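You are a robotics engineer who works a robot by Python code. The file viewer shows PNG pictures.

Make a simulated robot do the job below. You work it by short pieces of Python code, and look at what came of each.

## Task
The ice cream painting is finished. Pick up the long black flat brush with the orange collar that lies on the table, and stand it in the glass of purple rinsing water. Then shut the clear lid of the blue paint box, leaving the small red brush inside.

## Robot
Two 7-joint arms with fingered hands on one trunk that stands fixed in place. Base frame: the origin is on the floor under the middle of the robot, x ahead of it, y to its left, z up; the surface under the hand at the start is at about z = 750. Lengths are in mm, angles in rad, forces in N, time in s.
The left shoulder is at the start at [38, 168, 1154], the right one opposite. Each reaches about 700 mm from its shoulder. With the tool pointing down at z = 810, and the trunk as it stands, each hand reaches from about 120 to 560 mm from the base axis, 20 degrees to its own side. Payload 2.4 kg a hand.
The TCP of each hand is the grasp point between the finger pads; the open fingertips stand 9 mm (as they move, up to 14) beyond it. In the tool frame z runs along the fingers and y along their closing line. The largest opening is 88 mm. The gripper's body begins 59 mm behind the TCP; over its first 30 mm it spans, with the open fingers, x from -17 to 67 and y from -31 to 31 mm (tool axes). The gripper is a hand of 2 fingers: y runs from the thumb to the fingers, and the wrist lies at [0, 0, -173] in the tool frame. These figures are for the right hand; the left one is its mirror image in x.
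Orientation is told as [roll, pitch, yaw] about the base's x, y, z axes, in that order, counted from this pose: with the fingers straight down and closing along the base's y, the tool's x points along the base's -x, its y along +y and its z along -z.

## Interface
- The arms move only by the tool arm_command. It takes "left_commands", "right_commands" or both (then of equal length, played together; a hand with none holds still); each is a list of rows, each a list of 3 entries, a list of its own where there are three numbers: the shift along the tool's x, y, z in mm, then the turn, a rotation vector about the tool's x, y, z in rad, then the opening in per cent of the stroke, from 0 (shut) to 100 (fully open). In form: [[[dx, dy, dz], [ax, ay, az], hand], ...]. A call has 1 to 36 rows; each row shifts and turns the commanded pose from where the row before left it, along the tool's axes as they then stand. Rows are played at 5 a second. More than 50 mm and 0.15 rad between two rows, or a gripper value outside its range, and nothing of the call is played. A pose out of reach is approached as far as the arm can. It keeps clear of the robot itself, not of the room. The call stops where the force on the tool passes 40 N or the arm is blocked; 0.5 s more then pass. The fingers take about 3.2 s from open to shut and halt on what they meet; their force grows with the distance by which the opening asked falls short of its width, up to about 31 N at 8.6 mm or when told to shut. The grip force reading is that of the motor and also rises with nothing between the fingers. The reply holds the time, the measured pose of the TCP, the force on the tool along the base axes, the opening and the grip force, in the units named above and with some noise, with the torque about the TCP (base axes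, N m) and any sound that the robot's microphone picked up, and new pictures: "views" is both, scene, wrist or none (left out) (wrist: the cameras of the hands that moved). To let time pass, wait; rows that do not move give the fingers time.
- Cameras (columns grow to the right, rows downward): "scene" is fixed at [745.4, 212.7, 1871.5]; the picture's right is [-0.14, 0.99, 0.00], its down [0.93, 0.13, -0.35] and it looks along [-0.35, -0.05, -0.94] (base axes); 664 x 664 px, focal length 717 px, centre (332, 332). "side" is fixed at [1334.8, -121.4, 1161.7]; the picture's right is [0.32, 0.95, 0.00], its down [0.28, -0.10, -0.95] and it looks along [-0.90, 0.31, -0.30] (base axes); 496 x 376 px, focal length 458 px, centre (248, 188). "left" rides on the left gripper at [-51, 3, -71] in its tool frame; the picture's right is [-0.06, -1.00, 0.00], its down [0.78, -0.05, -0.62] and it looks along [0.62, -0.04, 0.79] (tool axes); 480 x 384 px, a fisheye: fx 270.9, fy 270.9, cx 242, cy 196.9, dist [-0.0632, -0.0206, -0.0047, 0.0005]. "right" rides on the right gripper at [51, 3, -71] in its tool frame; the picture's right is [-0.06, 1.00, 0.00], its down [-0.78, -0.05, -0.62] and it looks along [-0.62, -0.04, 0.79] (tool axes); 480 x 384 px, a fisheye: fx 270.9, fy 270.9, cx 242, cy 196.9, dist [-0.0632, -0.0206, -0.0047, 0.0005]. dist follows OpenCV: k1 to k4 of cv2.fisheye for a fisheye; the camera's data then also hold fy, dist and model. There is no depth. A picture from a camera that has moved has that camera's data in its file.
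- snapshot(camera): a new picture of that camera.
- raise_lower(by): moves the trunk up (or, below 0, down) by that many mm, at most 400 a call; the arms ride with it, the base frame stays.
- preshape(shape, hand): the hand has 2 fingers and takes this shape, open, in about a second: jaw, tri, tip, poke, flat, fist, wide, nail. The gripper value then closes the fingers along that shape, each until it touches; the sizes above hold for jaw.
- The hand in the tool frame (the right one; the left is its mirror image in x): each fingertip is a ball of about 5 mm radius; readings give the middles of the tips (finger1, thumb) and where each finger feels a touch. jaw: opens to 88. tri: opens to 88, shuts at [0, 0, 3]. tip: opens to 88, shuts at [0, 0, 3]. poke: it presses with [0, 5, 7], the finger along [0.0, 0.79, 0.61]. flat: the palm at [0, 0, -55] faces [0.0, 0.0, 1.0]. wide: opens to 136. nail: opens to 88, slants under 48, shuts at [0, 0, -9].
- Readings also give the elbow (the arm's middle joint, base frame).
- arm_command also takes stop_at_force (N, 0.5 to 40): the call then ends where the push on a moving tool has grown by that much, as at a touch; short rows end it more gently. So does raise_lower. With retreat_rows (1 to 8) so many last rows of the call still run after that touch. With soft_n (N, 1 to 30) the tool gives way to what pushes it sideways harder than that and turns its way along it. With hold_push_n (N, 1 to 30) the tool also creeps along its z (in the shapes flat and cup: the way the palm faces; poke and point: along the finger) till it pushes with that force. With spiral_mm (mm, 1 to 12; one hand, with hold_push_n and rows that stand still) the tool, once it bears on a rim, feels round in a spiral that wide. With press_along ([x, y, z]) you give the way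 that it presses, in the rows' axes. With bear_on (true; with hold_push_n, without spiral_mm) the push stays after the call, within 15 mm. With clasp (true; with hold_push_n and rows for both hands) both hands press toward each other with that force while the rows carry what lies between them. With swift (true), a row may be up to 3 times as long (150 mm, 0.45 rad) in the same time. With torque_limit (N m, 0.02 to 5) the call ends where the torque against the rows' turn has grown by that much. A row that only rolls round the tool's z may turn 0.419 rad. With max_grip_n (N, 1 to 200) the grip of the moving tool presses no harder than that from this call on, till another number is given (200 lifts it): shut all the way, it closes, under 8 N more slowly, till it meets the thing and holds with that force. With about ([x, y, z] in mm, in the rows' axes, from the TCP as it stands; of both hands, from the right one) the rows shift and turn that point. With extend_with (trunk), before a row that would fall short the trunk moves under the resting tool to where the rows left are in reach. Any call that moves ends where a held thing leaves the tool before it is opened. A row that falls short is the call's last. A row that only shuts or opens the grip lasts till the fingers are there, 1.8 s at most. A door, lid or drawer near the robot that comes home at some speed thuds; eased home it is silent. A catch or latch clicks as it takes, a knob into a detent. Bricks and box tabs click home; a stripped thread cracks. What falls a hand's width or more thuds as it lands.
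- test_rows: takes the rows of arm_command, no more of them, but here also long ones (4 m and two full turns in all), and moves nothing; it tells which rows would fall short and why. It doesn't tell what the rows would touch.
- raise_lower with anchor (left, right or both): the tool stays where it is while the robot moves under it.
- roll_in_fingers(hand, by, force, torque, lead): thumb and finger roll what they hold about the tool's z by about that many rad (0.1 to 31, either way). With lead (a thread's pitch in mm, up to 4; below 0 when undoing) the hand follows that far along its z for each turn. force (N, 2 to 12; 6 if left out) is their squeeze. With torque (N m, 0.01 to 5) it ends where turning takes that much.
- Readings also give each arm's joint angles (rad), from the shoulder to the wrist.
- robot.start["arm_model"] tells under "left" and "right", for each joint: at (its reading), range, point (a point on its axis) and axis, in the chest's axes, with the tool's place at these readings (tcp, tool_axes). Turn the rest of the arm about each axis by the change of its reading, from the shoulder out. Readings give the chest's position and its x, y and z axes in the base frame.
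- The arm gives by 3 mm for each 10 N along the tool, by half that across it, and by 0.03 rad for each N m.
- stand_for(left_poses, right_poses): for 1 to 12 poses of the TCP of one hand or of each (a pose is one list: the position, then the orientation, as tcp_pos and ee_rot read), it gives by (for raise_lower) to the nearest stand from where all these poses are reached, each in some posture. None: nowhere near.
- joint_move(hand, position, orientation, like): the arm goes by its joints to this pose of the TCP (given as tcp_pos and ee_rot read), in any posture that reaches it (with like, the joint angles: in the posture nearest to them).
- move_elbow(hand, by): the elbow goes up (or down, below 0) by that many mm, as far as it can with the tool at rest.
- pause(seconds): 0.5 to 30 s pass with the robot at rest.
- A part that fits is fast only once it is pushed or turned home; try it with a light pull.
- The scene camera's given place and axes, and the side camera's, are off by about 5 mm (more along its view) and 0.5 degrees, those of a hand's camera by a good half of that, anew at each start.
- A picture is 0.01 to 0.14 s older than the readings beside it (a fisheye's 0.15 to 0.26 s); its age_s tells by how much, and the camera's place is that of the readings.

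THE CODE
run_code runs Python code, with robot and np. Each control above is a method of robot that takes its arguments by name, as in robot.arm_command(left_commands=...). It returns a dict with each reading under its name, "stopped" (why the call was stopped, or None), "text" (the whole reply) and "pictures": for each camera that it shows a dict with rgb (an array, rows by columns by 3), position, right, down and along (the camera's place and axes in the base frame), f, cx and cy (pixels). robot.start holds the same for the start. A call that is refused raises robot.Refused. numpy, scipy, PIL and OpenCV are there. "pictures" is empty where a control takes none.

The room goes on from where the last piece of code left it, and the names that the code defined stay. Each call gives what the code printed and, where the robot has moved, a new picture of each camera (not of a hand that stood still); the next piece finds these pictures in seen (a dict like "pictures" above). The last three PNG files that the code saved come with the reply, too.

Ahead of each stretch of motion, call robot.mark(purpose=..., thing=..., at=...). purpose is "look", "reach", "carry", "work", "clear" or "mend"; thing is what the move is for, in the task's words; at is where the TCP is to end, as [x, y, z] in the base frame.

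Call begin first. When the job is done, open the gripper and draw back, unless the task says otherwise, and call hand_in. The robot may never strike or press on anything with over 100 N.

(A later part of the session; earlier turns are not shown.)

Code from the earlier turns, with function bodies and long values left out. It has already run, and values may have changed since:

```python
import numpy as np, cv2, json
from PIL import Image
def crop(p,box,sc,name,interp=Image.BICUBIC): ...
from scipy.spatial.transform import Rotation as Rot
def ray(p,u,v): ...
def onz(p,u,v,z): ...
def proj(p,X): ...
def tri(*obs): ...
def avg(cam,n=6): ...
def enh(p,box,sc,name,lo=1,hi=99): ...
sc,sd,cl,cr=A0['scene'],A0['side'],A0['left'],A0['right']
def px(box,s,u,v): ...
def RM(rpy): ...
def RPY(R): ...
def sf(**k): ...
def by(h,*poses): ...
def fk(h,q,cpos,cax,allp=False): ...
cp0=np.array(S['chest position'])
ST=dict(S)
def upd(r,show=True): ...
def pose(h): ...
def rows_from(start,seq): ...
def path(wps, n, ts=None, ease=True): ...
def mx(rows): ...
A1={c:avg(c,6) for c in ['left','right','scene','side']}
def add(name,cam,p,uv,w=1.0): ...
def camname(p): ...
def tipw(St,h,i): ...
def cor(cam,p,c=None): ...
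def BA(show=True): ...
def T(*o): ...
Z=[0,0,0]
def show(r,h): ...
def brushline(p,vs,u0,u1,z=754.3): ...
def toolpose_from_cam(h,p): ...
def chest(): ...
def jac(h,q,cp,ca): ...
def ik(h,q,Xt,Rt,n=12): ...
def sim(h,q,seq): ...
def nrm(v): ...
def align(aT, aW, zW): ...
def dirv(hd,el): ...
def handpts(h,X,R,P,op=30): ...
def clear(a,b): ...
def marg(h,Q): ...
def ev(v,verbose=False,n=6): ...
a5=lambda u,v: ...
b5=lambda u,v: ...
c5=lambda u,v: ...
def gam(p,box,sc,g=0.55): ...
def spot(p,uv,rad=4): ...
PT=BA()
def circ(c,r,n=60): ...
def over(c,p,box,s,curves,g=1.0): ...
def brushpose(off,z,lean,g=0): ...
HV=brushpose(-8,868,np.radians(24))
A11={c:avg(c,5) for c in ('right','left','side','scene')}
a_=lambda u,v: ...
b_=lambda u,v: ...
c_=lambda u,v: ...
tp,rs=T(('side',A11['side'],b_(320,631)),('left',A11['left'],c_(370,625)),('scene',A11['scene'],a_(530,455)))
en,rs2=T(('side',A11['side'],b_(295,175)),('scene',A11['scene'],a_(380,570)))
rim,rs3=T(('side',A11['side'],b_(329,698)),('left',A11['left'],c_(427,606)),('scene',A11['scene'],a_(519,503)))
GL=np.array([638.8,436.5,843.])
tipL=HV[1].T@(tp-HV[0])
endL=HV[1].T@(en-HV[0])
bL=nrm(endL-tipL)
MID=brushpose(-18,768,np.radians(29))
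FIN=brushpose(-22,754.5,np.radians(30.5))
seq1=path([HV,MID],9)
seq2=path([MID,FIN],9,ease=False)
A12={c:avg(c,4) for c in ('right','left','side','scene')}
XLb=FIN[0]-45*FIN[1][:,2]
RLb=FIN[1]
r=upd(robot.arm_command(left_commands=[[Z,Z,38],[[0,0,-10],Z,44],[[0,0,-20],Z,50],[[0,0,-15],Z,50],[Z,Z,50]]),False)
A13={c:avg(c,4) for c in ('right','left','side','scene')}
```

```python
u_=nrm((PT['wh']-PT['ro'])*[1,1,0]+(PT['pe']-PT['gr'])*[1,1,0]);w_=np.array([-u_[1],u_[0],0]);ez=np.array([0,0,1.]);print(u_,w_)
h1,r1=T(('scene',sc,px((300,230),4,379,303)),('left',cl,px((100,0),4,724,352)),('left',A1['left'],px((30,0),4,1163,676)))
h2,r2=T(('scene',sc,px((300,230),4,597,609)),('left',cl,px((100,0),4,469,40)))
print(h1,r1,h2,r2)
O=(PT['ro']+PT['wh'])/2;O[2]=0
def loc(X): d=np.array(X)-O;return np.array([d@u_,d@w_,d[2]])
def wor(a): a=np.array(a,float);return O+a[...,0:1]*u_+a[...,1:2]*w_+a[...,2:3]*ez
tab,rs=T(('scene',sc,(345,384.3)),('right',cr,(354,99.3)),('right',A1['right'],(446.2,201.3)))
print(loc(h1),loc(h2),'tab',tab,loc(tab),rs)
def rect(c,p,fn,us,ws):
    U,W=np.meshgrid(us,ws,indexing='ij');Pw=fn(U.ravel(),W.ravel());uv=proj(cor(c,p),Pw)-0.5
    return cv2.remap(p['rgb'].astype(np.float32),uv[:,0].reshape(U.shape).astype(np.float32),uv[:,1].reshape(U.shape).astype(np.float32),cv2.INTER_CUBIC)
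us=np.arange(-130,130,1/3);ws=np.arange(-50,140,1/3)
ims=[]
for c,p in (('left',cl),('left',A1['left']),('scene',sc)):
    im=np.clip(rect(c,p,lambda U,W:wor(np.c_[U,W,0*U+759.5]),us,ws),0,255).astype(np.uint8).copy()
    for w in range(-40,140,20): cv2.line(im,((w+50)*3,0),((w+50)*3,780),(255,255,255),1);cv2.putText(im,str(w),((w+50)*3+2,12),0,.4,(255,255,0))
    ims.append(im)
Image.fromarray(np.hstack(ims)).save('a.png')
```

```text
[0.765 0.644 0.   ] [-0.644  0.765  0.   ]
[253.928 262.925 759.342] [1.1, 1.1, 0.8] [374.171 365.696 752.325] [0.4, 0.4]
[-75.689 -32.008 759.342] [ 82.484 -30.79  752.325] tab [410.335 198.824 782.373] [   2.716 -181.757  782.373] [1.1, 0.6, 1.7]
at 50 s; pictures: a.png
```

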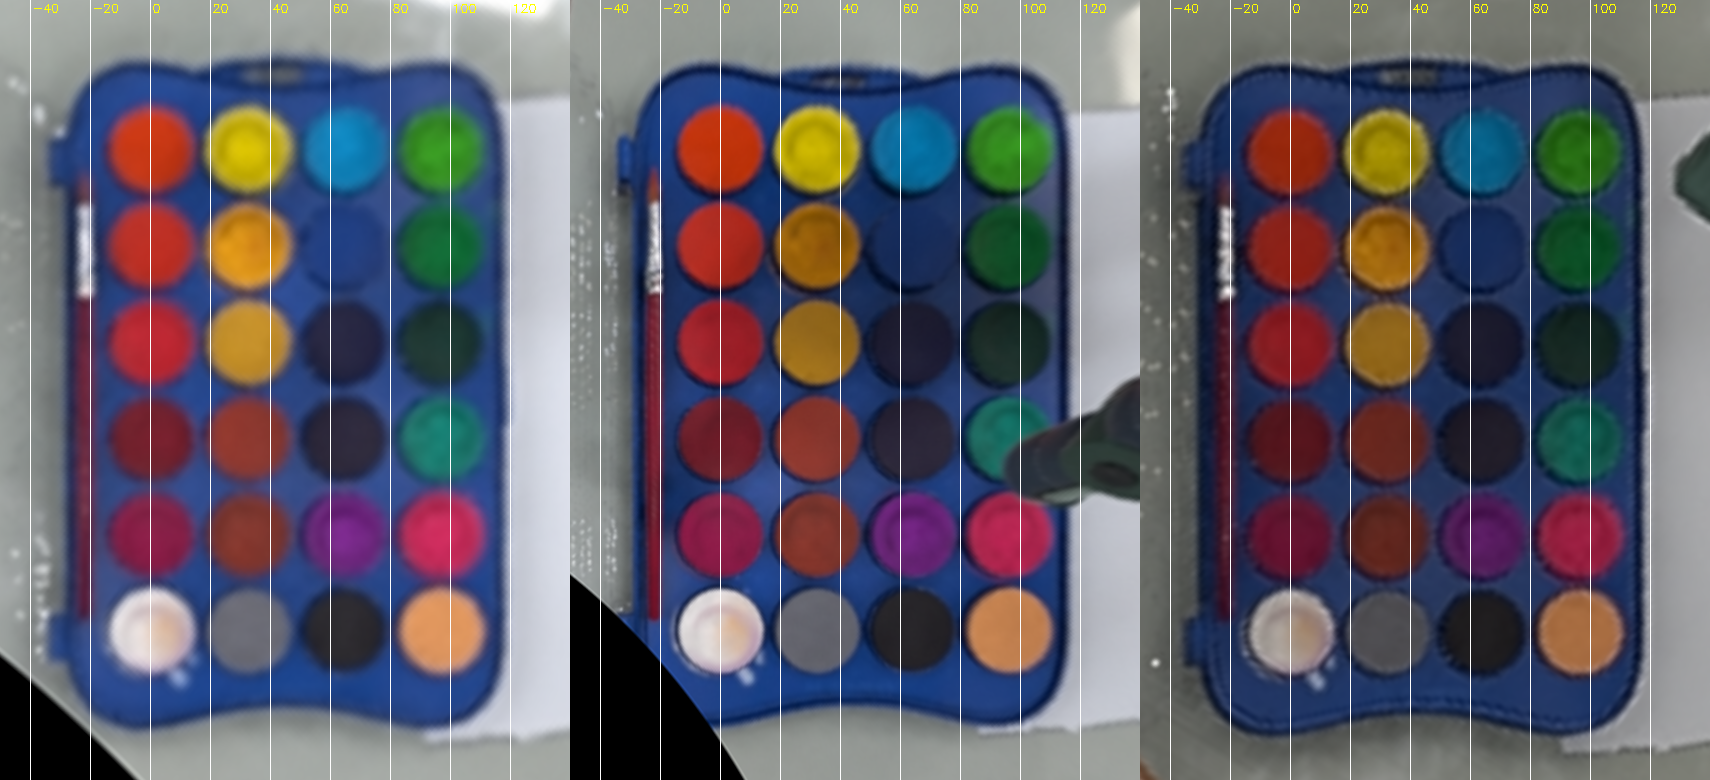

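```python
HW,HZ=-31.5,757.5
def lidpt(phi,r,t,u=0):
    # phi: opening angle, r from hinge, t toward the outer face
    r=np.asarray(r,float);t=np.asarray(t,float)+0*r;u=np.asarray(u,float)+0*r
    return np.stack([u,HW+r*np.cos(phi)-t*np.sin(phi),HZ+r*np.sin(phi)+t*np.cos(phi)],-1)
def outline(n=14):
    P=[]
    for cu,cr_,a0 in((86,123.5,0),(-84,123.5,90),(-84,28.5,180),(86,28.5,270)):
        for a in np.radians(a0+np.linspace(0,90,n)): P.append((cu+25*np.cos(a),cr_+25*np.sin(a)))
    P+=[(u,148.5) for u in range(-80,81,8)]
    return np.array(P)
ol=outline();ph0=np.radians(170)
cv=[wor(lidpt(ph0,ol[:,1],0,ol[:,0])),wor(lidpt(ph0,ol[:,1],7,ol[:,0]))]
def over2(c,p,box,s,curves,lo=8):
    a=np.asarray(p['rgb'],float)[box[1]:box[3],box[0]:box[2]];a=a-cv2.GaussianBlur(a,(0,0),4);a=np.clip(128+a*8,0,255)
    im=np.clip(cv2.resize(a,None,fx=s,fy=s,interpolation=cv2.INTER_CUBIC),0,255).astype(np.uint8);q=cor(c,p)
    for i,C in enumerate(curves):
        for uv in (proj(q,C)-box[:2])*s: cv2.circle(im,(int(uv[0]),int(uv[1])),1,[(255,0,0),(0,255,0),(0,128,255),(255,255,0)][i%4],-1)
    return im
Image.fromarray(np.hstack([over2('right',A1['right'],(390,20,480,260),4,cv),over2('scene',sc,(305,285,445,445),6,cv)])).save('a.png')
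Image.fromarray(over('side',A13['side'],(205,190,335,245),9,cv)).save('b.png')
p=cor('left',A13['left']);X,R=pose('left')
for op,uvs in ((14,[(144,191),(82,238),(334,201),(394,247)]),(26,[(125,194),(68,243),(353,202),(403,254)]),(42,[(100,199),(53,252),(379,203),(412,260),(130,358),(345,358)])):
    out=[]
    for uv in uvs:
        o,d=ray(p,*uv);o=R.T@(o-X);d=R.T@d;out.append((o+d*((-7-o[0])/d[0]))[1:].round(1))
    print(op,out)
```

```text
14 [array([ 25.3, -18. ]), array([ 36.3, -36.1]), array([-23.9, -19.1]), array([-35.8, -35.9])]
26 [array([ 30.3, -19.6]), array([ 39.6, -38.2]), array([-29.6, -19.3]), array([-37.6, -38.3])]
42 [array([ 37. , -22.1]), array([ 42.9, -41.7]), array([-38.3, -19.3]), array([-39.7, -40.5]), array([ 18.1, -60.9]), array([-16.3, -60.4])]
at 50 s; pictures: a.png, b.png
```

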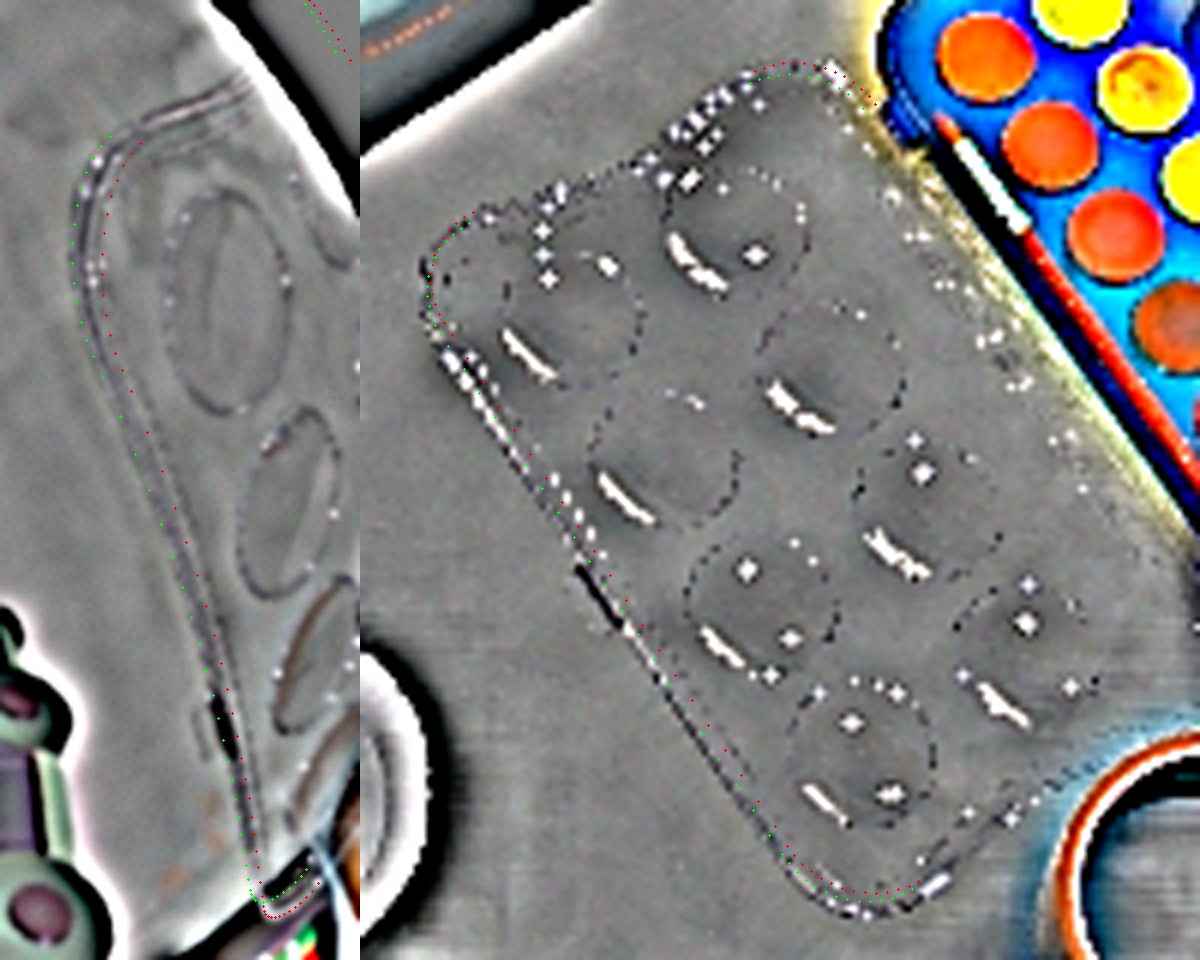

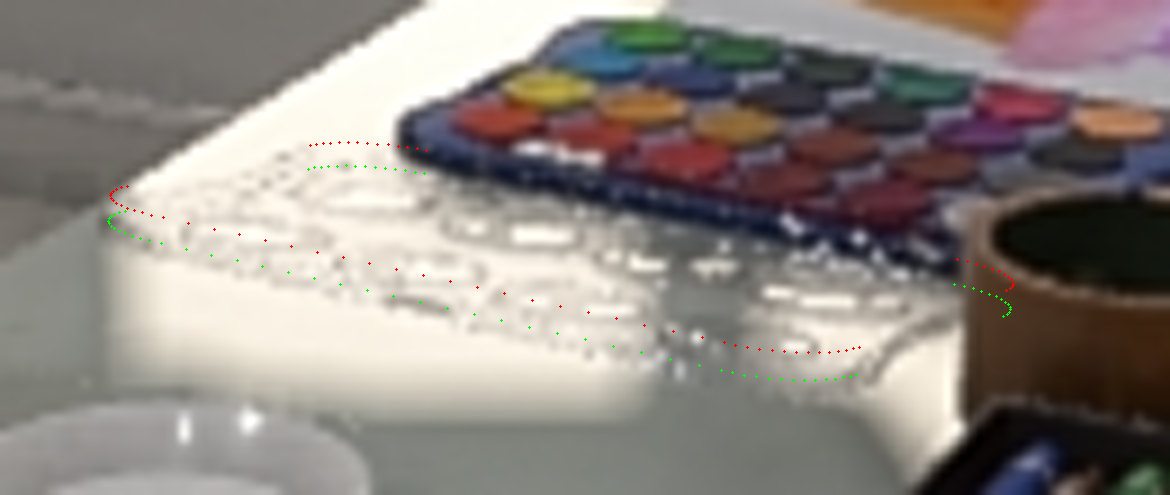

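```python
cp1,ca1=chest()
def chest_at(up):
    f=up/230;a=0.2284+(0.0735-0.2284)*f;c=np.sqrt(1-a*a)
    return cp1+(cp0-cp1)*f,np.array([[c,0,-a],[0,1,0],[a,0,c]])
yawu=np.arctan2(u_[1],u_[0])
def handR(tilt,pit,flip,dyaw=0):
    # tilt>0: fingers point toward +w; pit>0: fingers point toward +u
    R=RM([0,0,yawu+dyaw-(np.pi if flip else 0)])
    R=Rot.from_rotvec(-pit*w_).as_matrix()@R
    return Rot.from_rotvec(tilt*u_).as_matrix()@R
def sep(g): return g*0.88/2+5.5
def tippose(wz,which,tilt,g,pit,flip,u=0):
    R=handR(tilt,pit,flip);sg=(-1 if which=='outer' else 1)*(-1 if flip else 1)
    return (wor([u,wz[0],wz[1]])-R@np.array([0,sg*sep(g),-9.3]),R,g)
def swing(phid,pit,flip):
    tilt=np.radians(np.interp(phid,[7,40,90,140,172],[-25,-20,0,20,25]))
    g=np.interp(phid,[0,30,70,110,150,180],[48,48,24,24,48,48])
    r=np.interp(phid,[0,40,70,110,140,180],[141,140,137,137,140,141])
    ph=np.radians(phid)
    a=tippose(lidpt(ph,r,12)[1:],'outer',tilt,g,pit,flip);b=tippose(lidpt(ph,r,-4)[1:],'inner',tilt,g,pit,flip)
    f=np.clip((100-phid)/25,0,1)
    return (a[0]*(1-f)+b[0]*f,a[1],g)
_chest=chest
for flip in (False,True):
  for up in (0,100,150,200):
    for pit in (0.0,0.2) if flip else (0.2,0.6):
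        chest=lambda:chest_at(up)
        q,e0,P=ik('left',ST['left_joint angles'],XLb,RLb,40)
        pre=tippose((-193,800),'outer',np.radians(25),48,pit,flip);low=tippose((-193,760),'outer',np.radians(25),48,pit,flip)
        s1=path([(XLb,RLb,50),pre],16)+[low];s2=[swing(a,pit,flip) for a in np.linspace(174,7,24)]
        Q1,e1,P1=sim('left',q,s1);Q2,e2,P2=sim('left',Q1[-1],s2)
        print(flip,up,pit,'err',round(e1,3),round(e2,3),'marg',marg('left',np.r_[Q1,Q2]).min(0).round(2),'len',np.linalg.norm(np.diff(Q1,axis=0),axis=1).sum().round(1),np.linalg.norm(np.diff(Q2,axis=0),axis=1).sum().round(1),'elb',P1[:,3,2].min().round(),P2[:,3,2].min().round())
chest=_chest
```

```text
False 0 0.2 err 0.232 0.226 marg [0.   0.16 0.08 0.23 0.99 0.   0.  ] len 3.3 4.2 elb 867.0 766.0
False 0 0.6 err 0.336 0.438 marg [0.8  0.89 0.99 0.01 1.43 0.   0.04] len 3.1 5.5 elb 855.0 729.0
False 100 0.2 err 0.215 0.191 marg [0.81 0.92 1.2  0.16 1.47 0.   0.  ] len 3.0 4.2 elb 907.0 820.0
False 100 0.6 err 0.19 0.173 marg [0.67 0.7  1.19 0.01 1.88 0.   0.  ] len 2.8 4.3 elb 891.0 812.0
False 150 0.2 err 0.084 0.087 marg [0.64 0.97 1.35 0.19 1.59 0.   0.  ] len 2.7 4.2 elb 925.0 888.0
False 150 0.6 err 0.146 0.097 marg [0.44 0.84 1.25 0.01 1.96 0.   0.  ] len 2.7 4.2 elb 908.0 901.0
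False 200 0.2 err 0.0 0.005 marg [1.36 0.68 0.92 0.26 0.93 0.   0.  ] len 2.5 5.0 elb 956.0 962.0
False 200 0.6 err 0.0 0.002 marg [0.24 0.94 1.41 0.06 2.14 0.   0.  ] len 2.5 4.1 elb 930.0 939.0
True 0 0.0 err 0.0 0.0 marg [0.64 0.35 0.8  0.37 0.96 0.   1.13] len 3.2 2.2 elb 879.0 848.0
True 0 0.2 err 0.0 0.0 marg [0.6  0.24 0.8  0.23 1.1  0.   1.13] len 3.2 2.3 elb 879.0 828.0
True 100 0.0 err 0.0 0.0 marg [1.32 0.5  0.69 0.31 1.   0.09 0.93] len 3.2 2.7 elb 945.0 970.0
True 100 0.2 err 0.0 0.0 marg [1.27 0.4  0.62 0.16 1.24 0.08 0.93] len 3.1 2.8 elb 945.0 971.0
True 150 0.0 err 0.0 0.0 marg [1.28 0.59 0.47 0.34 1.01 0.29 0.8 ] len 3.5 2.8 elb 980.0 1017.0
True 150 0.2 err 0.0 0.0 marg [1.27 0.5  0.42 0.19 1.29 0.27 0.8 ] len 3.3 2.9 elb 979.0 1017.0
True 200 0.0 err 0.001 0.0 marg [1.12 0.68 0.09 0.4  0.96 0.54 0.66] len 3.9 3.0 elb 1011.0 1067.0
True 200 0.2 err 0.0 0.0 marg [1.15 0.6  0.12 0.26 1.3  0.51 0.66] len 3.6 3.1 elb 1011.0 1065.0
at 50 s; pictures: none, as the robot has not moved
```

```python
T0=np.radians(25);PIT=0.0
pre=tippose((-195,792),'outer',T0,48,PIT,True)
robot.mark(purpose='reach',thing='clear lid of the blue paint box',at=pre[0].tolist())
r=upd(robot.raise_lower(by=150,anchor='both'))
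X,R=pose('left');n=18
s1=path([(X,R,50),pre],n)
s1=[(a+[0,0,38*np.sin(np.pi*(i+1)/n)],b,50) for i,(a,b,g) in enumerate(s1)]
Q1,e1,P1=sim('left',ST['left_joint angles'],s1)
obs=(np.array([[526,405,795],[470,370,765],[638,436,805],[682,366,923],[668,388,885],[655,412,845]],float),np.array([22,48,55,4,4,4.]))
_,_,Pr_,_=jac('right',ST['right_joint angles'],*chest());hr=handpts('right',*pose('right'),Pr_,88)
for i in range(n):
    hp=handpts('left',*s1[i][:2],P1[i],44);print(round(clear(hp,obs)),round(clear(hp,hr)),round((hp[0][:,2]-hp[1]).min()),end=' | ')
rows=rows_from((X,R),s1);print(mx(rows),Q1[-1],e1)
s2=[tippose((-195,760),'outer',T0,48,PIT,True)]+[swing(a,PIT,True) for a in np.linspace(174,7,16)]
print(robot.test_rows(left_commands=rows_from((X,R),s1+s2))['text'])
```

```text
time_s: 53.0
left_tcp_pos: [624.5, 382.7, 882.9]
left_ee_rot: [0.968, -0.907, -0.706]
left_wrist_force: [-0.2, -0.6, 0.6]
left_moment: [-0.02, 0.02, 0.01]
left_gripper_width: 42.4
left_grip_force: 0.1
left_shape: nail
left_fingertips: [[-0.7, 27.2, -8.9], [0.1, -28.2, -9.7]]
left_joint angles: [1.066, 0.826, -0.956, 1.152, 0.119, -0.641, 2.149]
left_elbow: [220.7, 351.6, 968.9]
right_tcp_pos: [406.6, -51.6, 890.5]
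right_ee_rot: [0.009, -0.399, 0.942]
right_wrist_force: [-0.2, -1.0, 0.8]
right_moment: [0.0, 0.01, 0.0]
right_gripper_width: 85.4
right_grip_force: 0.0
right_shape: nail
right_fingertips: [[-0.1, 49.4, 2.5], [0.2, -49.8, 2.8]]
right_joint angles: [1.534, 0.764, -1.466, 2.025, 1.353, -1.234, -1.248]
right_elbow: [259.0, -336.4, 1040.5]
trunk travel left (down, up): [-304.0, 546.0]
chest position: [33.1, 0.4, 1072.8]
chest axes: [[0.9931, -0.0001, -0.117], [0.0, 1.0, -0.0006], [0.117, 0.0006, 0.9931]]
48 320 868 | 56 326 870 | 65 331 872 | 74 333 873 | 84 335 873 | 86 330 872 | 82 313 871 | 79 296 869 | 79 278 866 | 80 259 862 | 83 241 857 | 88 223 852 | 93 206 845 | 99 191 832 | 105 178 819 | 111 167 807 | 116 159 795 | 120 153 784 | (np.float64(20.941983653032512), np.float64(0.18581078549258906)) [ 1.449  0.698 -1.66   1.541  1.394 -1.763  0.001] 0.00018541221713937688
every row is in reach
left fingertips at the last pose, as now bent (base frame): [[252.0, 383.0, 792.0], [220.0, 422.0, 769.0]]
at 53 s; pictures: scene, side
```

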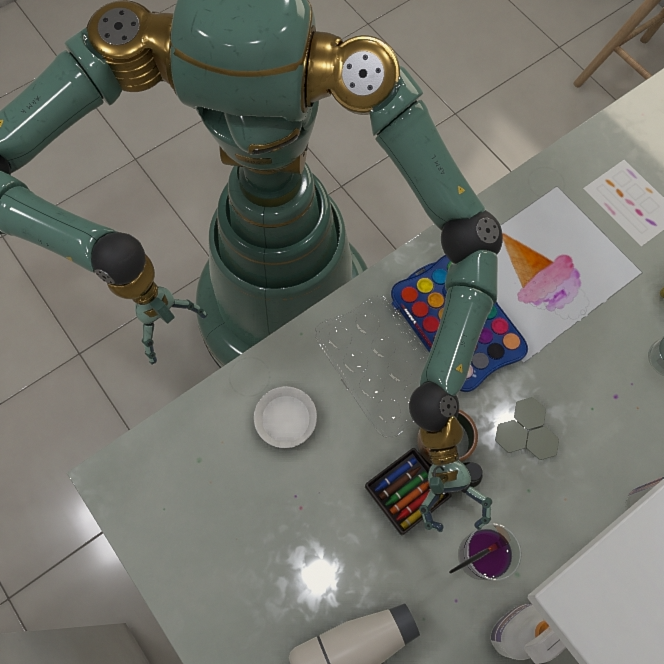

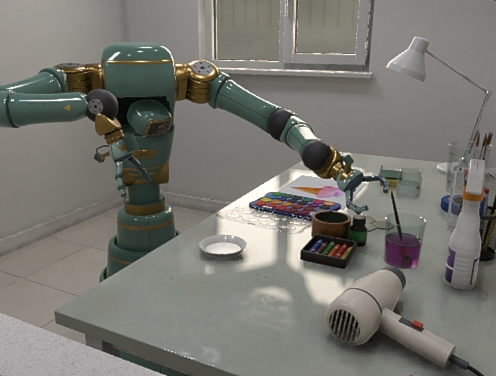

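```python
GOP=50
pre=tippose((-198,795),'outer',T0,GOP,PIT,True);low=tippose((-197,763),'outer',T0,GOP,PIT,True)
X,R=pose('left');n=24
s1=path([(X,R,GOP),pre],n)
s1=[(a+[0,0,38*np.sin(np.pi*(i+1)/n)],b,GOP) for i,(a,b,g) in enumerate(s1)]
s1+=[(pre[0]+(low[0]-pre[0])*f,low[1],GOP) for f in (.28,.55,.8,1,1)]
rows=rows_from((X,R),s1);print(mx(rows))
robot.mark(purpose='reach',thing='clear lid of the blue paint box',at=low[0].tolist())
r=upd(robot.arm_command(left_commands=rows),False);show(r,'left');print(low[0],RPY(low[1]))
print([loc(tipw(ST,'left',i)) for i in (0,1)])
A14={c:avg(c,5) for c in ('right','left','side','scene')}
def lidcv(phid):
    o2=ol.copy();o2[:,1]=3.5+(o2[:,1]-3.5)*147.5/145
    return [wor(lidpt(np.radians(phid),o2[:,1],t,o2[:,0])) for t in (0,7)]
Image.fromarray(over('left',A14['left'],(100,0,400,384),3,lidcv(171.7))).save('a.png')
Image.fromarray(over('side',A14['side'],(205,165,335,255),9,lidcv(171.7))).save('b.png')
Image.fromarray(over('right',A14['right'],(300,120,480,280),6,lidcv(171.7))).save('c.png')
```

```text
(np.float64(15.645765783226066), np.float64(0.1395090028916938))
time_s: 59.0
left_tcp_pos: [398.4, 207.5, 764.7]
left_ee_rot: [-0.437, 0.009, -2.44]
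left_wrist_force: [0.0, 0.7, 0.1]
left_moment: [-0.04, -0.02, -0.01]
left_gripper_width: 42.4
left_grip_force: 0.1
left_shape: nail
left_fingertips: [[-0.7, 27.2, -8.9], [0.1, -28.2, -9.7]]
left_joint angles: [1.372, 0.667, -1.648, 1.478, 1.328, -1.717, -0.01]
left_elbow: [264.9, 310.7, 1003.7]
left joints allow a turn about the tool's z of: [2.967, -3.142]
[399.493 207.49  766.193] [-0.436  0.    -2.442]
[array([  -1.44 , -195.846,  761.246]), array([  -0.961, -145.99 ,  785.423])]
at 59 s; pictures: scene, left, side, a.png, b.png, c.png
```

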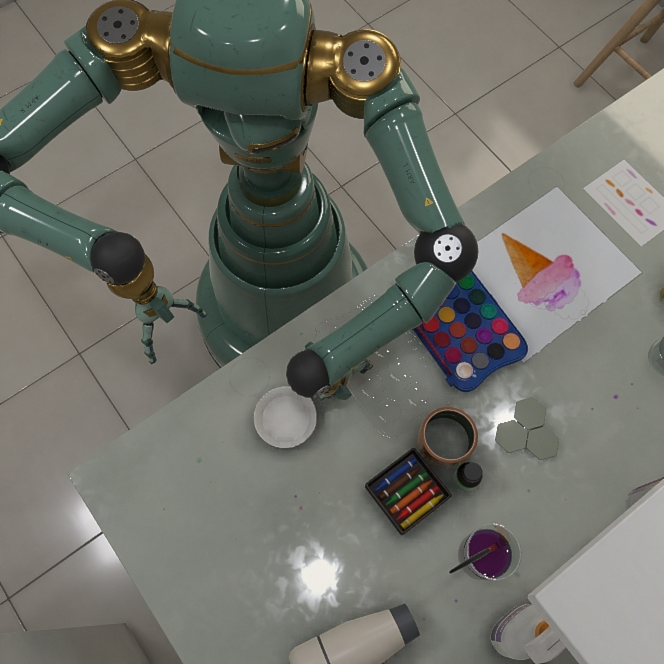

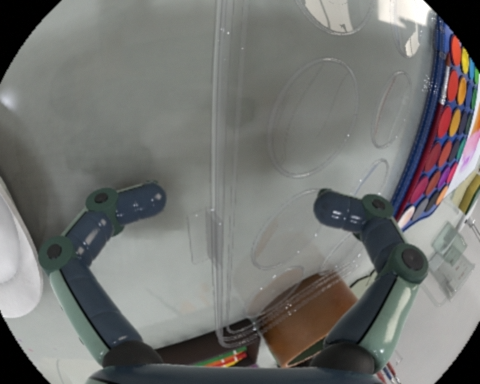

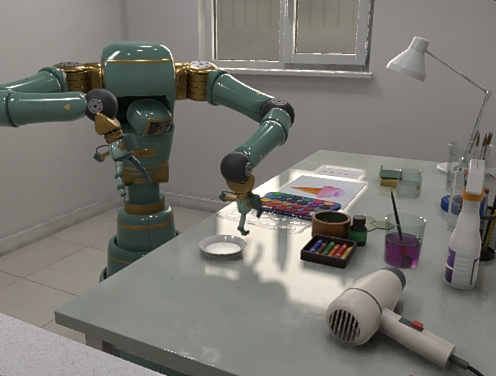

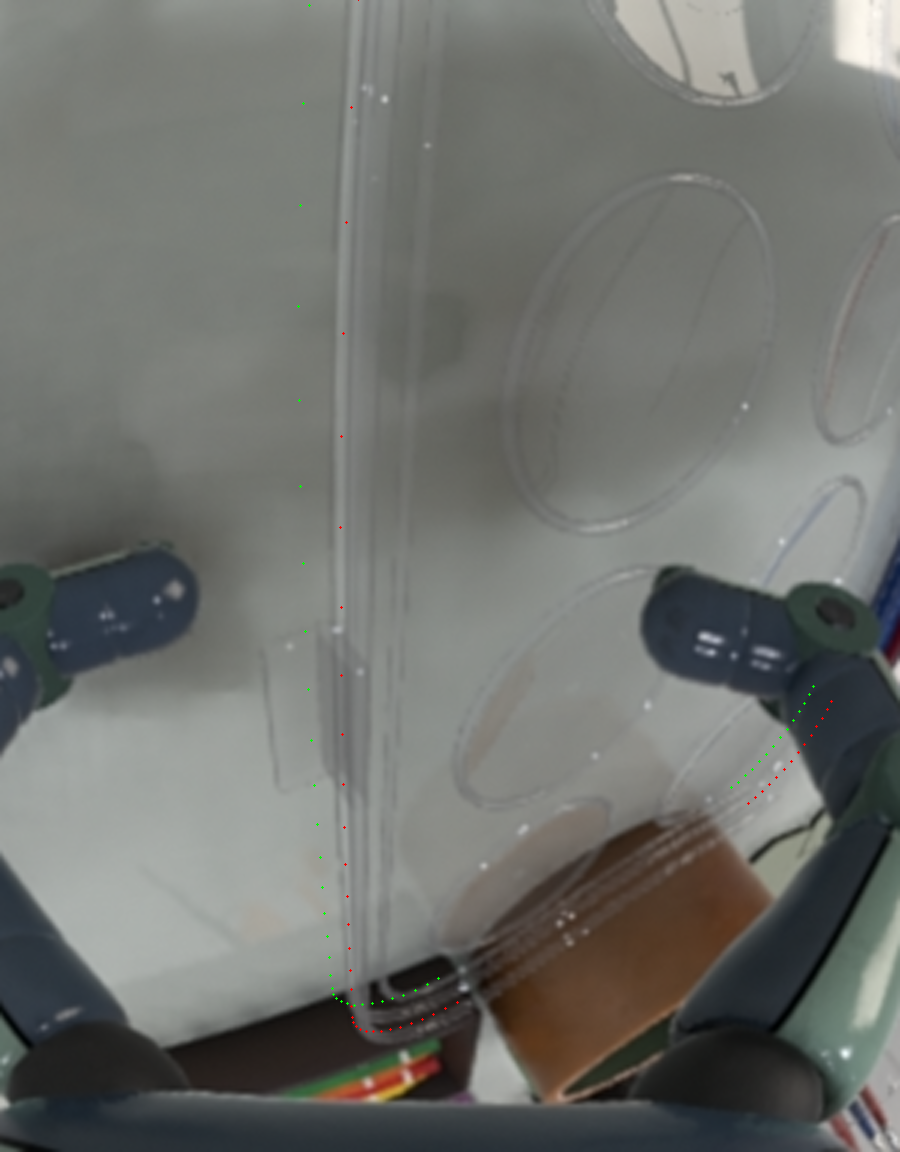

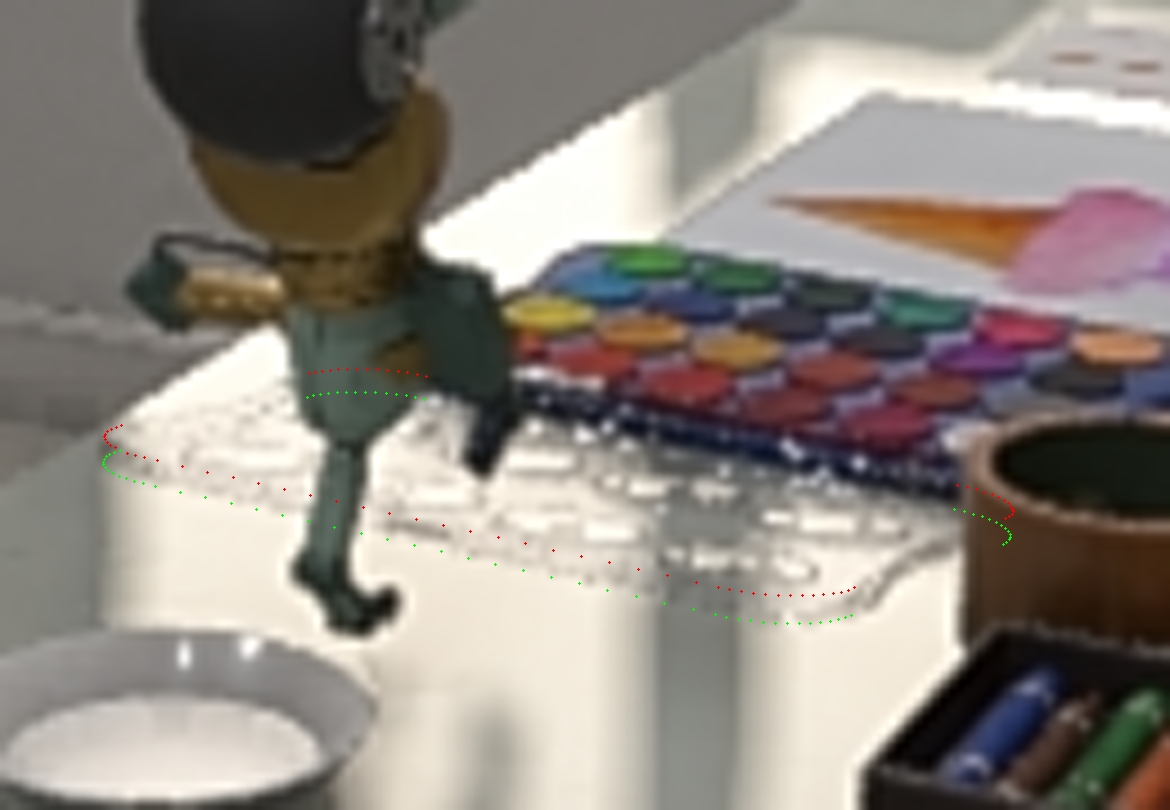

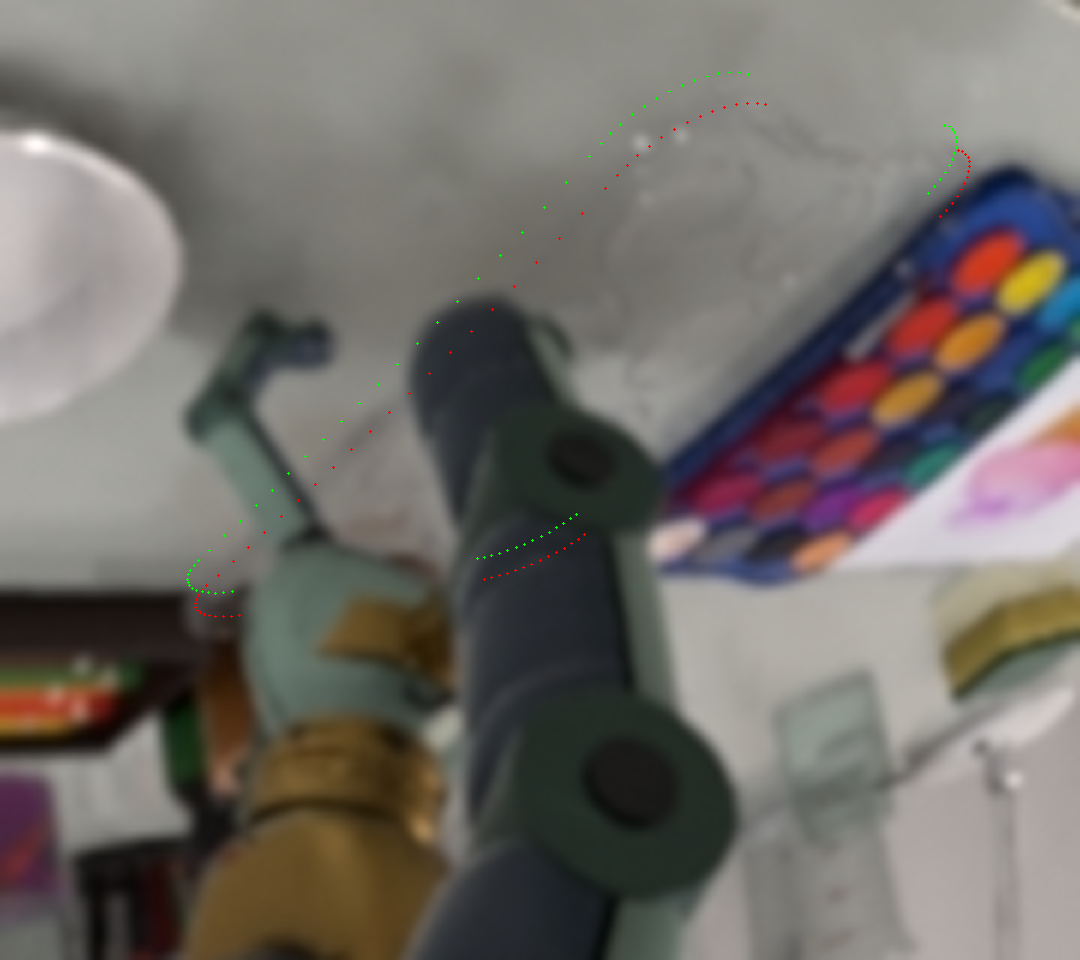

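```python
for a,b in (((187.5,215),(439,197.5)),((193,263.5),(441.5,209.5)),((214,238),(446.2,201.3))):
    Xq,rs=T(('left',A14['left'],a),('right',A1['right'],b));print(loc(Xq),rs)
Xq,rs=T(('left',A14['left'],(214,238)),('side',A14['side'],px((205,165),9,420,527)),('right',A14['right'],px((300,120),6,352,438)),('scene',sc,(345,384.3)));print(loc(Xq),rs)
Xq,rs=T(('left',A14['left'],(151,198.5)),('side',A14['side'],px((205,165),9,381,604)),('right',A14['right'],px((300,120),6,311,343)));print('lower tip',loc(Xq),rs)
def fingers2d(X,R,g):
    out=[]
    for sg in (1,-1):
        s=sep(g);J=np.array([[s,-9.3],[s+11.5,-16],[30+0.43*s,-35.5],[17,-60]]);Pp=[]
        for i in range(3): Pp+=[J[i]+(J[i+1]-J[i])*t for t in np.linspace(0,1,8)]
        Pp=np.array(Pp);out.append(np.array([loc(X+R@np.array([0,sg*y,z]))[1:] for y,z in Pp]))
    return out
rt=np.array([(r,7) for r in range(90,150,1)]+[(151,t) for t in range(0,7)]+[(r,3) for r in range(151,158)],float)
def lidclear(phid,F):
    L=lidpt(np.radians(phid),rt[:,0],rt[:,1])[:,1:];return [np.linalg.norm(L[:,None]-f[None],axis=2).min()-5.3 for f in F]
def swing(phid):
    tilt=np.radians(np.interp(phid,[7,40,90,140,172],[-25,-20,0,20,25]))
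    g=np.interp(phid,[0,25,70,110,155,180],[50,50,24,24,50,50])
    r=np.interp(phid,[0,40,70,110,140,180],[146,143,139,139,142,144])
    ph=np.radians(phid)
    a=tippose(lidpt(ph,r,12)[1:],'outer',tilt,g,0,True,2);b=tippose(lidpt(ph,r,-4)[1:],'inner',tilt,g,0,True,2)
    f=np.clip((102-phid)/30,0,1)
    return (a[0]*(1-f)+b[0]*f,a[1],g)
for ph in (172,165,155,140,125,110,100,90,80,70,55,40,25,15,7):
    F=fingers2d(*swing(ph));ok=[a for a in np.arange(ph-20,ph+20,0.5) if min(lidclear(a,F))>0]
    near=min(ok,key=lambda a:abs(a-ph));lo=hi=near
    while lo-0.5 in ok: lo-=0.5
    while hi+0.5 in ok: hi+=0.5
    print(ph,'free',lo,hi,'tip r',[np.linalg.norm(f[0]-[HW,HZ]).round() for f in F],'tips',F[0][0].round(),F[1][0].round())
```

```text
[ -11.338 -188.049  784.82 ] [1.2, 1.2]
[   6.734 -188.012  783.827] [1.2, 1.2]
[   0.659 -181.483  783.432] [1.0, 1.0]
[   4.227 -184.166  780.868] [2.8, 1.9, 4.4, 2.2]
lower tip [  -0.01  -196.334  762.289] [1.3, 1.3, 1.5]
172 free 161.0 171.5 tip r [np.float64(144.0), np.float64(99.0)] tips [-175.  766.] [-126.  789.]
165 free 151.5 164.5 tip r [np.float64(144.0), np.float64(103.0)] tips [-173.  783.] [-123.  805.]
155 free 139.5 154.5 tip r [np.float64(143.0), np.float64(109.0)] tips [-166.  807.] [-115.  828.]
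140 free 125.5 139.5 tip r [np.float64(143.0), np.float64(122.0)] tips [-148.  840.] [-103.  856.]
125 free 113.0 124.5 tip r [np.float64(141.0), np.float64(129.0)] tips [-122.  866.] [-83. 875.]
110 free 101.0 109.5 tip r [np.float64(140.0), np.float64(134.0)] tips [-90. 884.] [-59. 888.]
100 free 91.5 100.0 tip r [np.float64(140.0), np.float64(137.0)] tips [-69. 892.] [-36. 895.]
90 free 84.0 92.5 tip r [np.float64(140.0), np.float64(140.0)] tips [-50. 896.] [-18. 896.]
80 free 76.0 84.5 tip r [np.float64(139.0), np.float64(140.0)] tips [-31. 896.] [  1. 894.]
70 free 68.0 76.0 tip r [np.float64(135.0), np.float64(139.0)] tips [-12. 891.] [ 20. 887.]
55 free 53.5 64.0 tip r [np.float64(131.0), np.float64(141.0)] tips [ 14. 880.] [ 53. 871.]
40 free 39.5 51.5 tip r [np.float64(125.0), np.float64(143.0)] tips [ 36. 863.] [ 81. 846.]
25 free 25.0 37.5 tip r [np.float64(113.0), np.float64(144.0)] tips [ 50. 836.] [101. 815.]
15 free 15.5 24.5 tip r [np.float64(106.0), np.float64(145.0)] tips [ 59. 813.] [109. 791.]
7 free 7.5 14.0 tip r [np.float64(102.0), np.float64(146.0)] tips [ 64. 795.] [113. 771.]
at 59 s; pictures: none, as the robot has not moved
```

```python
def swing(phid):
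    tilt=np.radians(np.interp(phid,[7,40,90,140,172],[-25,-20,0,20,25]))
    g=np.interp(phid,[0,25,70,110,155,180],[50,50,24,24,50,50])
    r=np.interp(phid,[0,40,70,110,140,180],[146,143,139,139,142,145])
    ph=np.radians(phid)
    a=tippose(lidpt(ph,r,12)[1:],'outer',tilt,g,0,True,0);b=tippose(lidpt(ph,r,-4)[1:],'inner',tilt,g,0,True,0)
    f=np.clip((102-phid)/30,0,1)
    return (a[0]*(1-f)+b[0]*f,a[1],g)
seq=[tippose(p_,'outer',T0,GOP,0,True) for p_ in ((-191,763.5),(-183,764),(-177,765))]+[swing(a) for a in (171,169,167,164,160,155,150,145,140,135,130,125,120,116,113,113)]
rows=rows_from(low[:2],seq);print(mx(rows))
robot.mark(purpose='work',thing='clear lid of the blue paint box',at=seq[-1][0].tolist())
r=upd(robot.arm_command(left_commands=rows),False);show(r,'left');CUR=seq[-1]
A15={c:avg(c,4) for c in ('right','left','side','scene')}
Image.fromarray(over('left',A15['left'],(60,0,440,384),3,lidcv(112.5))).save('a.png')
Image.fromarray(over('side',A15['side'],(205,115,335,245),8,lidcv(112.5))).save('b.png')
pans=np.array([PT[k] for k in ('ro','wh','gr','pe','ye','oc')])
Image.fromarray(over('scene',A15['scene'],(330,230,560,460),4,lidcv(112.5)+[pans])).save('c.png')
```

```text
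(np.float64(12.158409430111242), np.float64(0.034906585039886626))
time_s: 63.1
left_tcp_pos: [340.9, 276.9, 875.4]
left_ee_rot: [-0.165, 0.008, -2.444]
left_wrist_force: [0.0, -0.2, 0.4]
left_moment: [0.03, 0.01, 0.01]
left_gripper_width: 21.8
left_grip_force: 0.0
left_shape: nail
left_fingertips: [[0.7, 16.2, -8.6], [0.9, -15.9, -8.8]]
left_joint angles: [1.539, 1.232, -1.499, 2.039, 1.478, -1.698, -0.065]
left_elbow: [165.4, 414.6, 1060.3]
left joints allow a turn about the tool's z of: [2.793, -2.967]
at 63 s; pictures: scene, left, side, a.png, b.png, c.png
```

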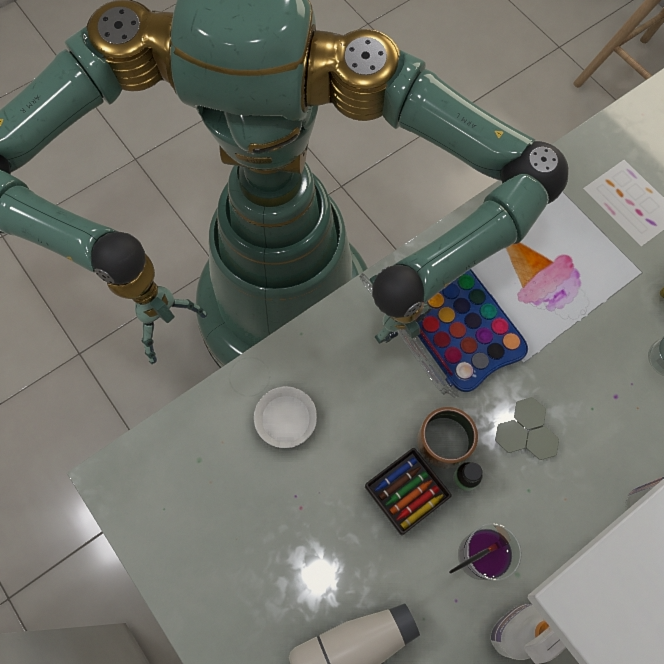

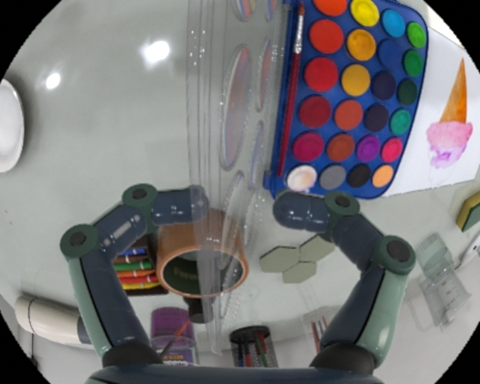

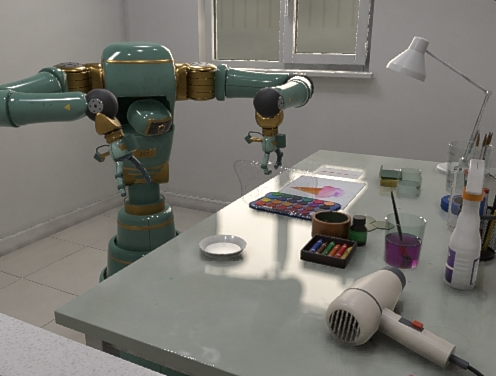

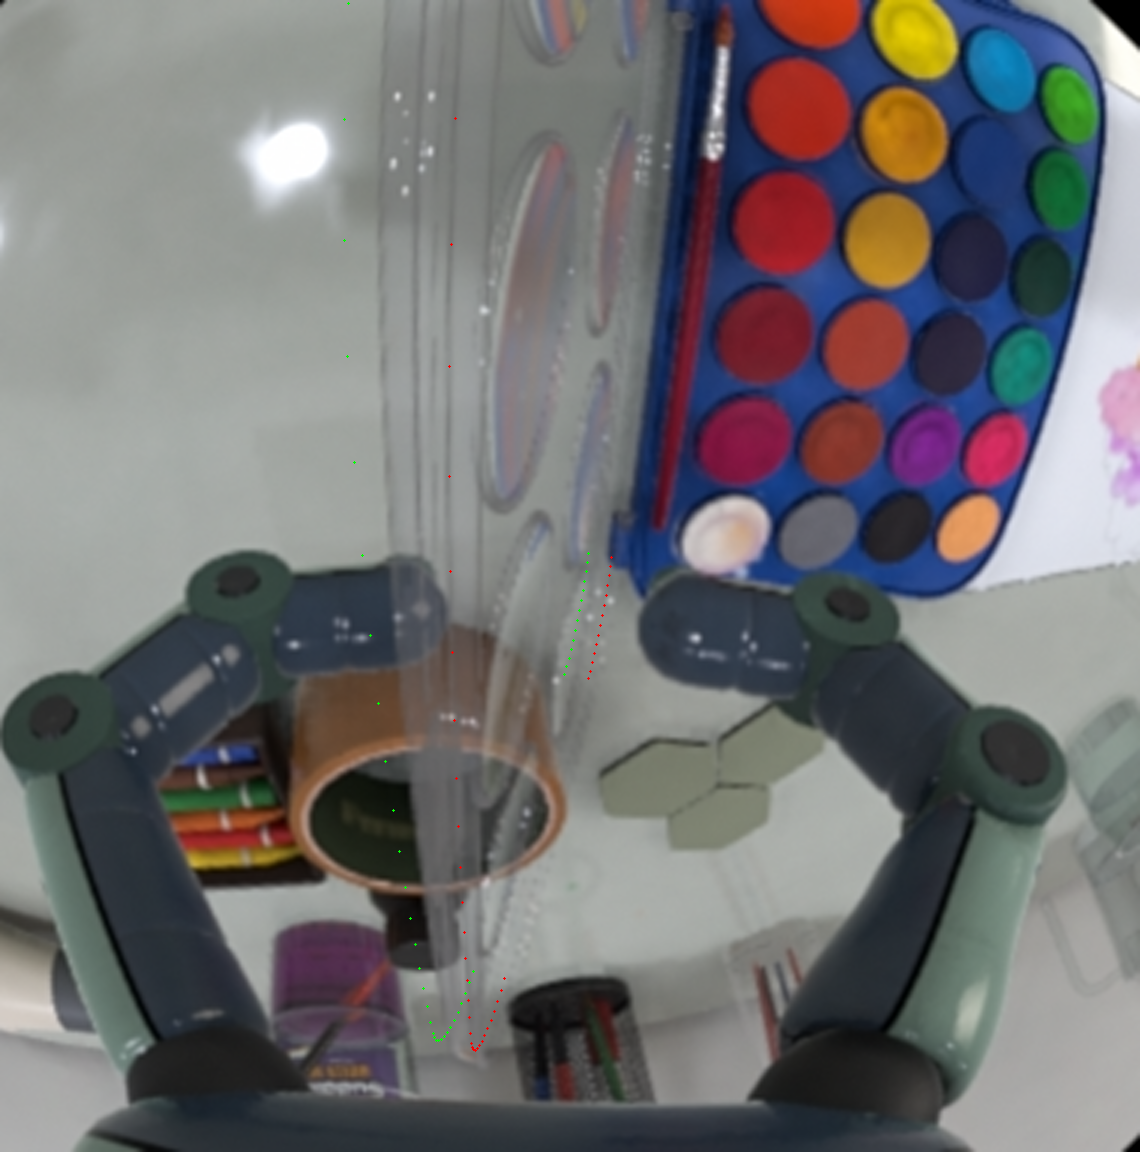

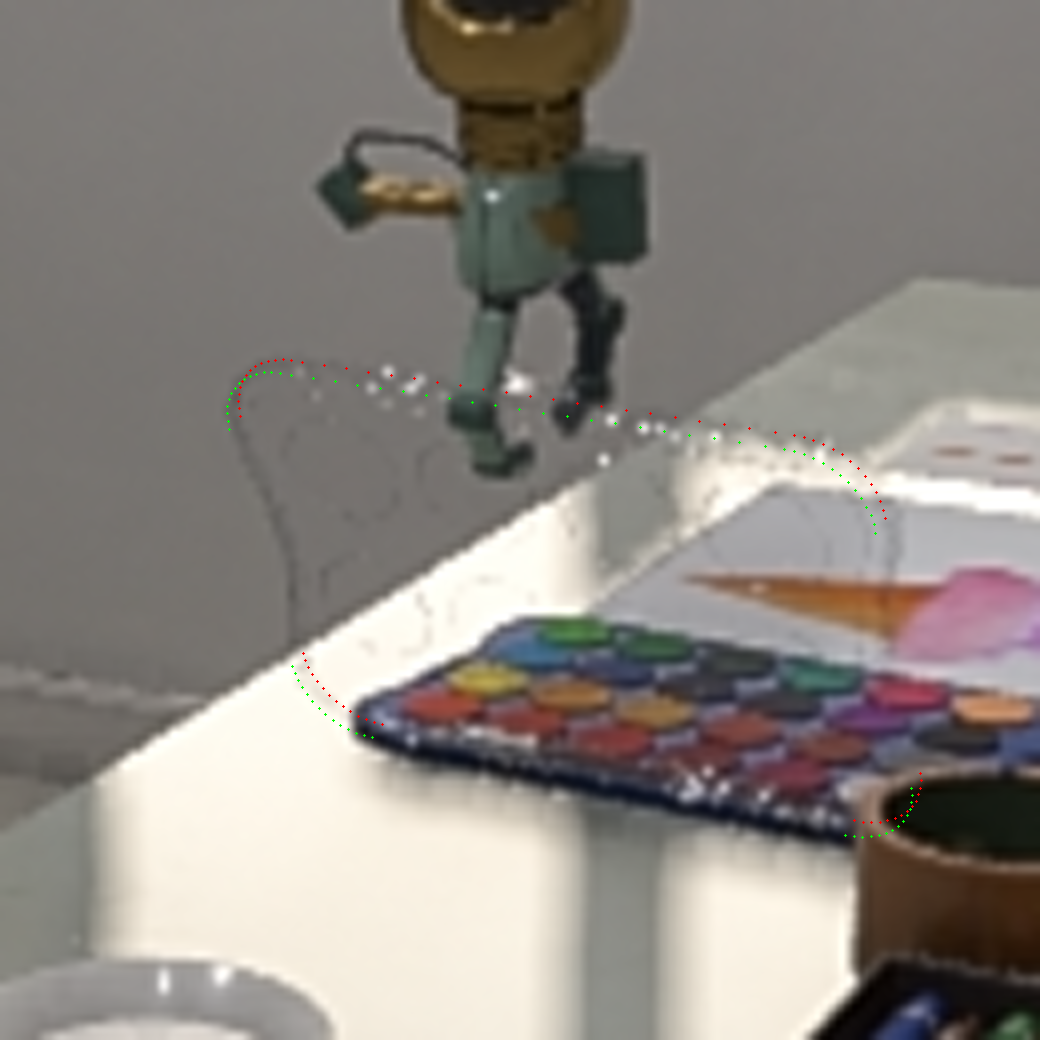

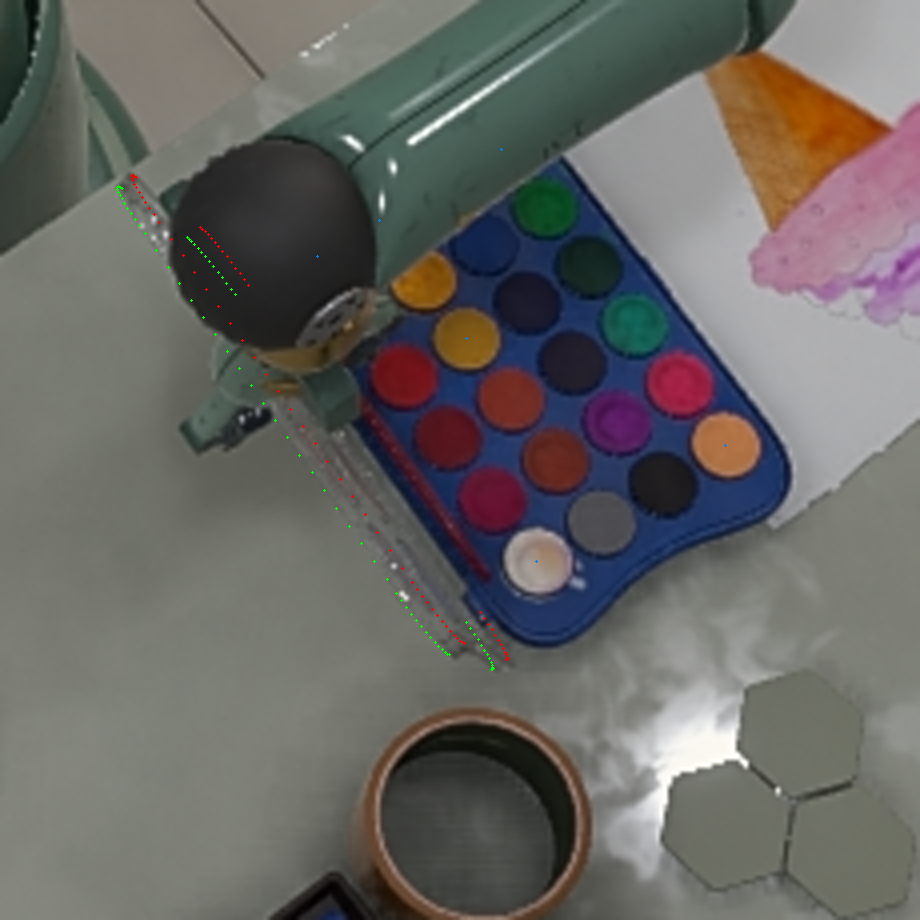

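```python
seq=[swing(a) for a in (110,106,101,96,91,86,81,76,71,66,61,56,51,46,41,36,31,26,21,17,13,10,8,8)]
rows=rows_from(CUR[:2],seq);print(mx(rows))
robot.mark(purpose='work',thing='clear lid of the blue paint box',at=seq[-1][0].tolist())
r=upd(robot.arm_command(left_commands=rows),False);show(r,'left');CUR=seq[-1]
print([loc(tipw(ST,'left',i)) for i in (0,1)])
A16={c:avg(c,4) for c in ('right','left','side','scene')}
Image.fromarray(over('left',A16['left'],(60,0,440,384),3,lidcv(8))).save('a.png')
Image.fromarray(over('side',A16['side'],(230,130,350,240),8,lidcv(8))).save('b.png')
Image.fromarray(over('scene',A16['scene'],(360,220,560,420),5,lidcv(8)+[pans])).save('c.png')
```

```text
(np.float64(12.060388988499177), np.float64(0.034906585039886646))
time_s: 68.0
left_tcp_pos: [236.7, 402.1, 777.6]
left_ee_rot: [0.43, 0.005, -2.442]
left_wrist_force: [-0.6, 0.2, 0.2]
left_moment: [0.04, -0.03, 0.0]
left_gripper_width: 41.6
left_grip_force: 0.0
left_shape: nail
left_fingertips: [[0.0, 26.9, -9.0], [-0.3, -27.9, -8.9]]
left_joint angles: [1.511, 1.909, -2.005, 1.892, 1.897, -0.752, -1.169]
left_elbow: [-18.8, 431.0, 1075.2]
left joints allow a turn about the tool's z of: [1.745, -4.363]
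[array([  0.641,  64.875, 796.994]), array([  0.451, 114.645, 774.058])]
at 68 s; pictures: scene, left, side, a.png, b.png, c.png
```

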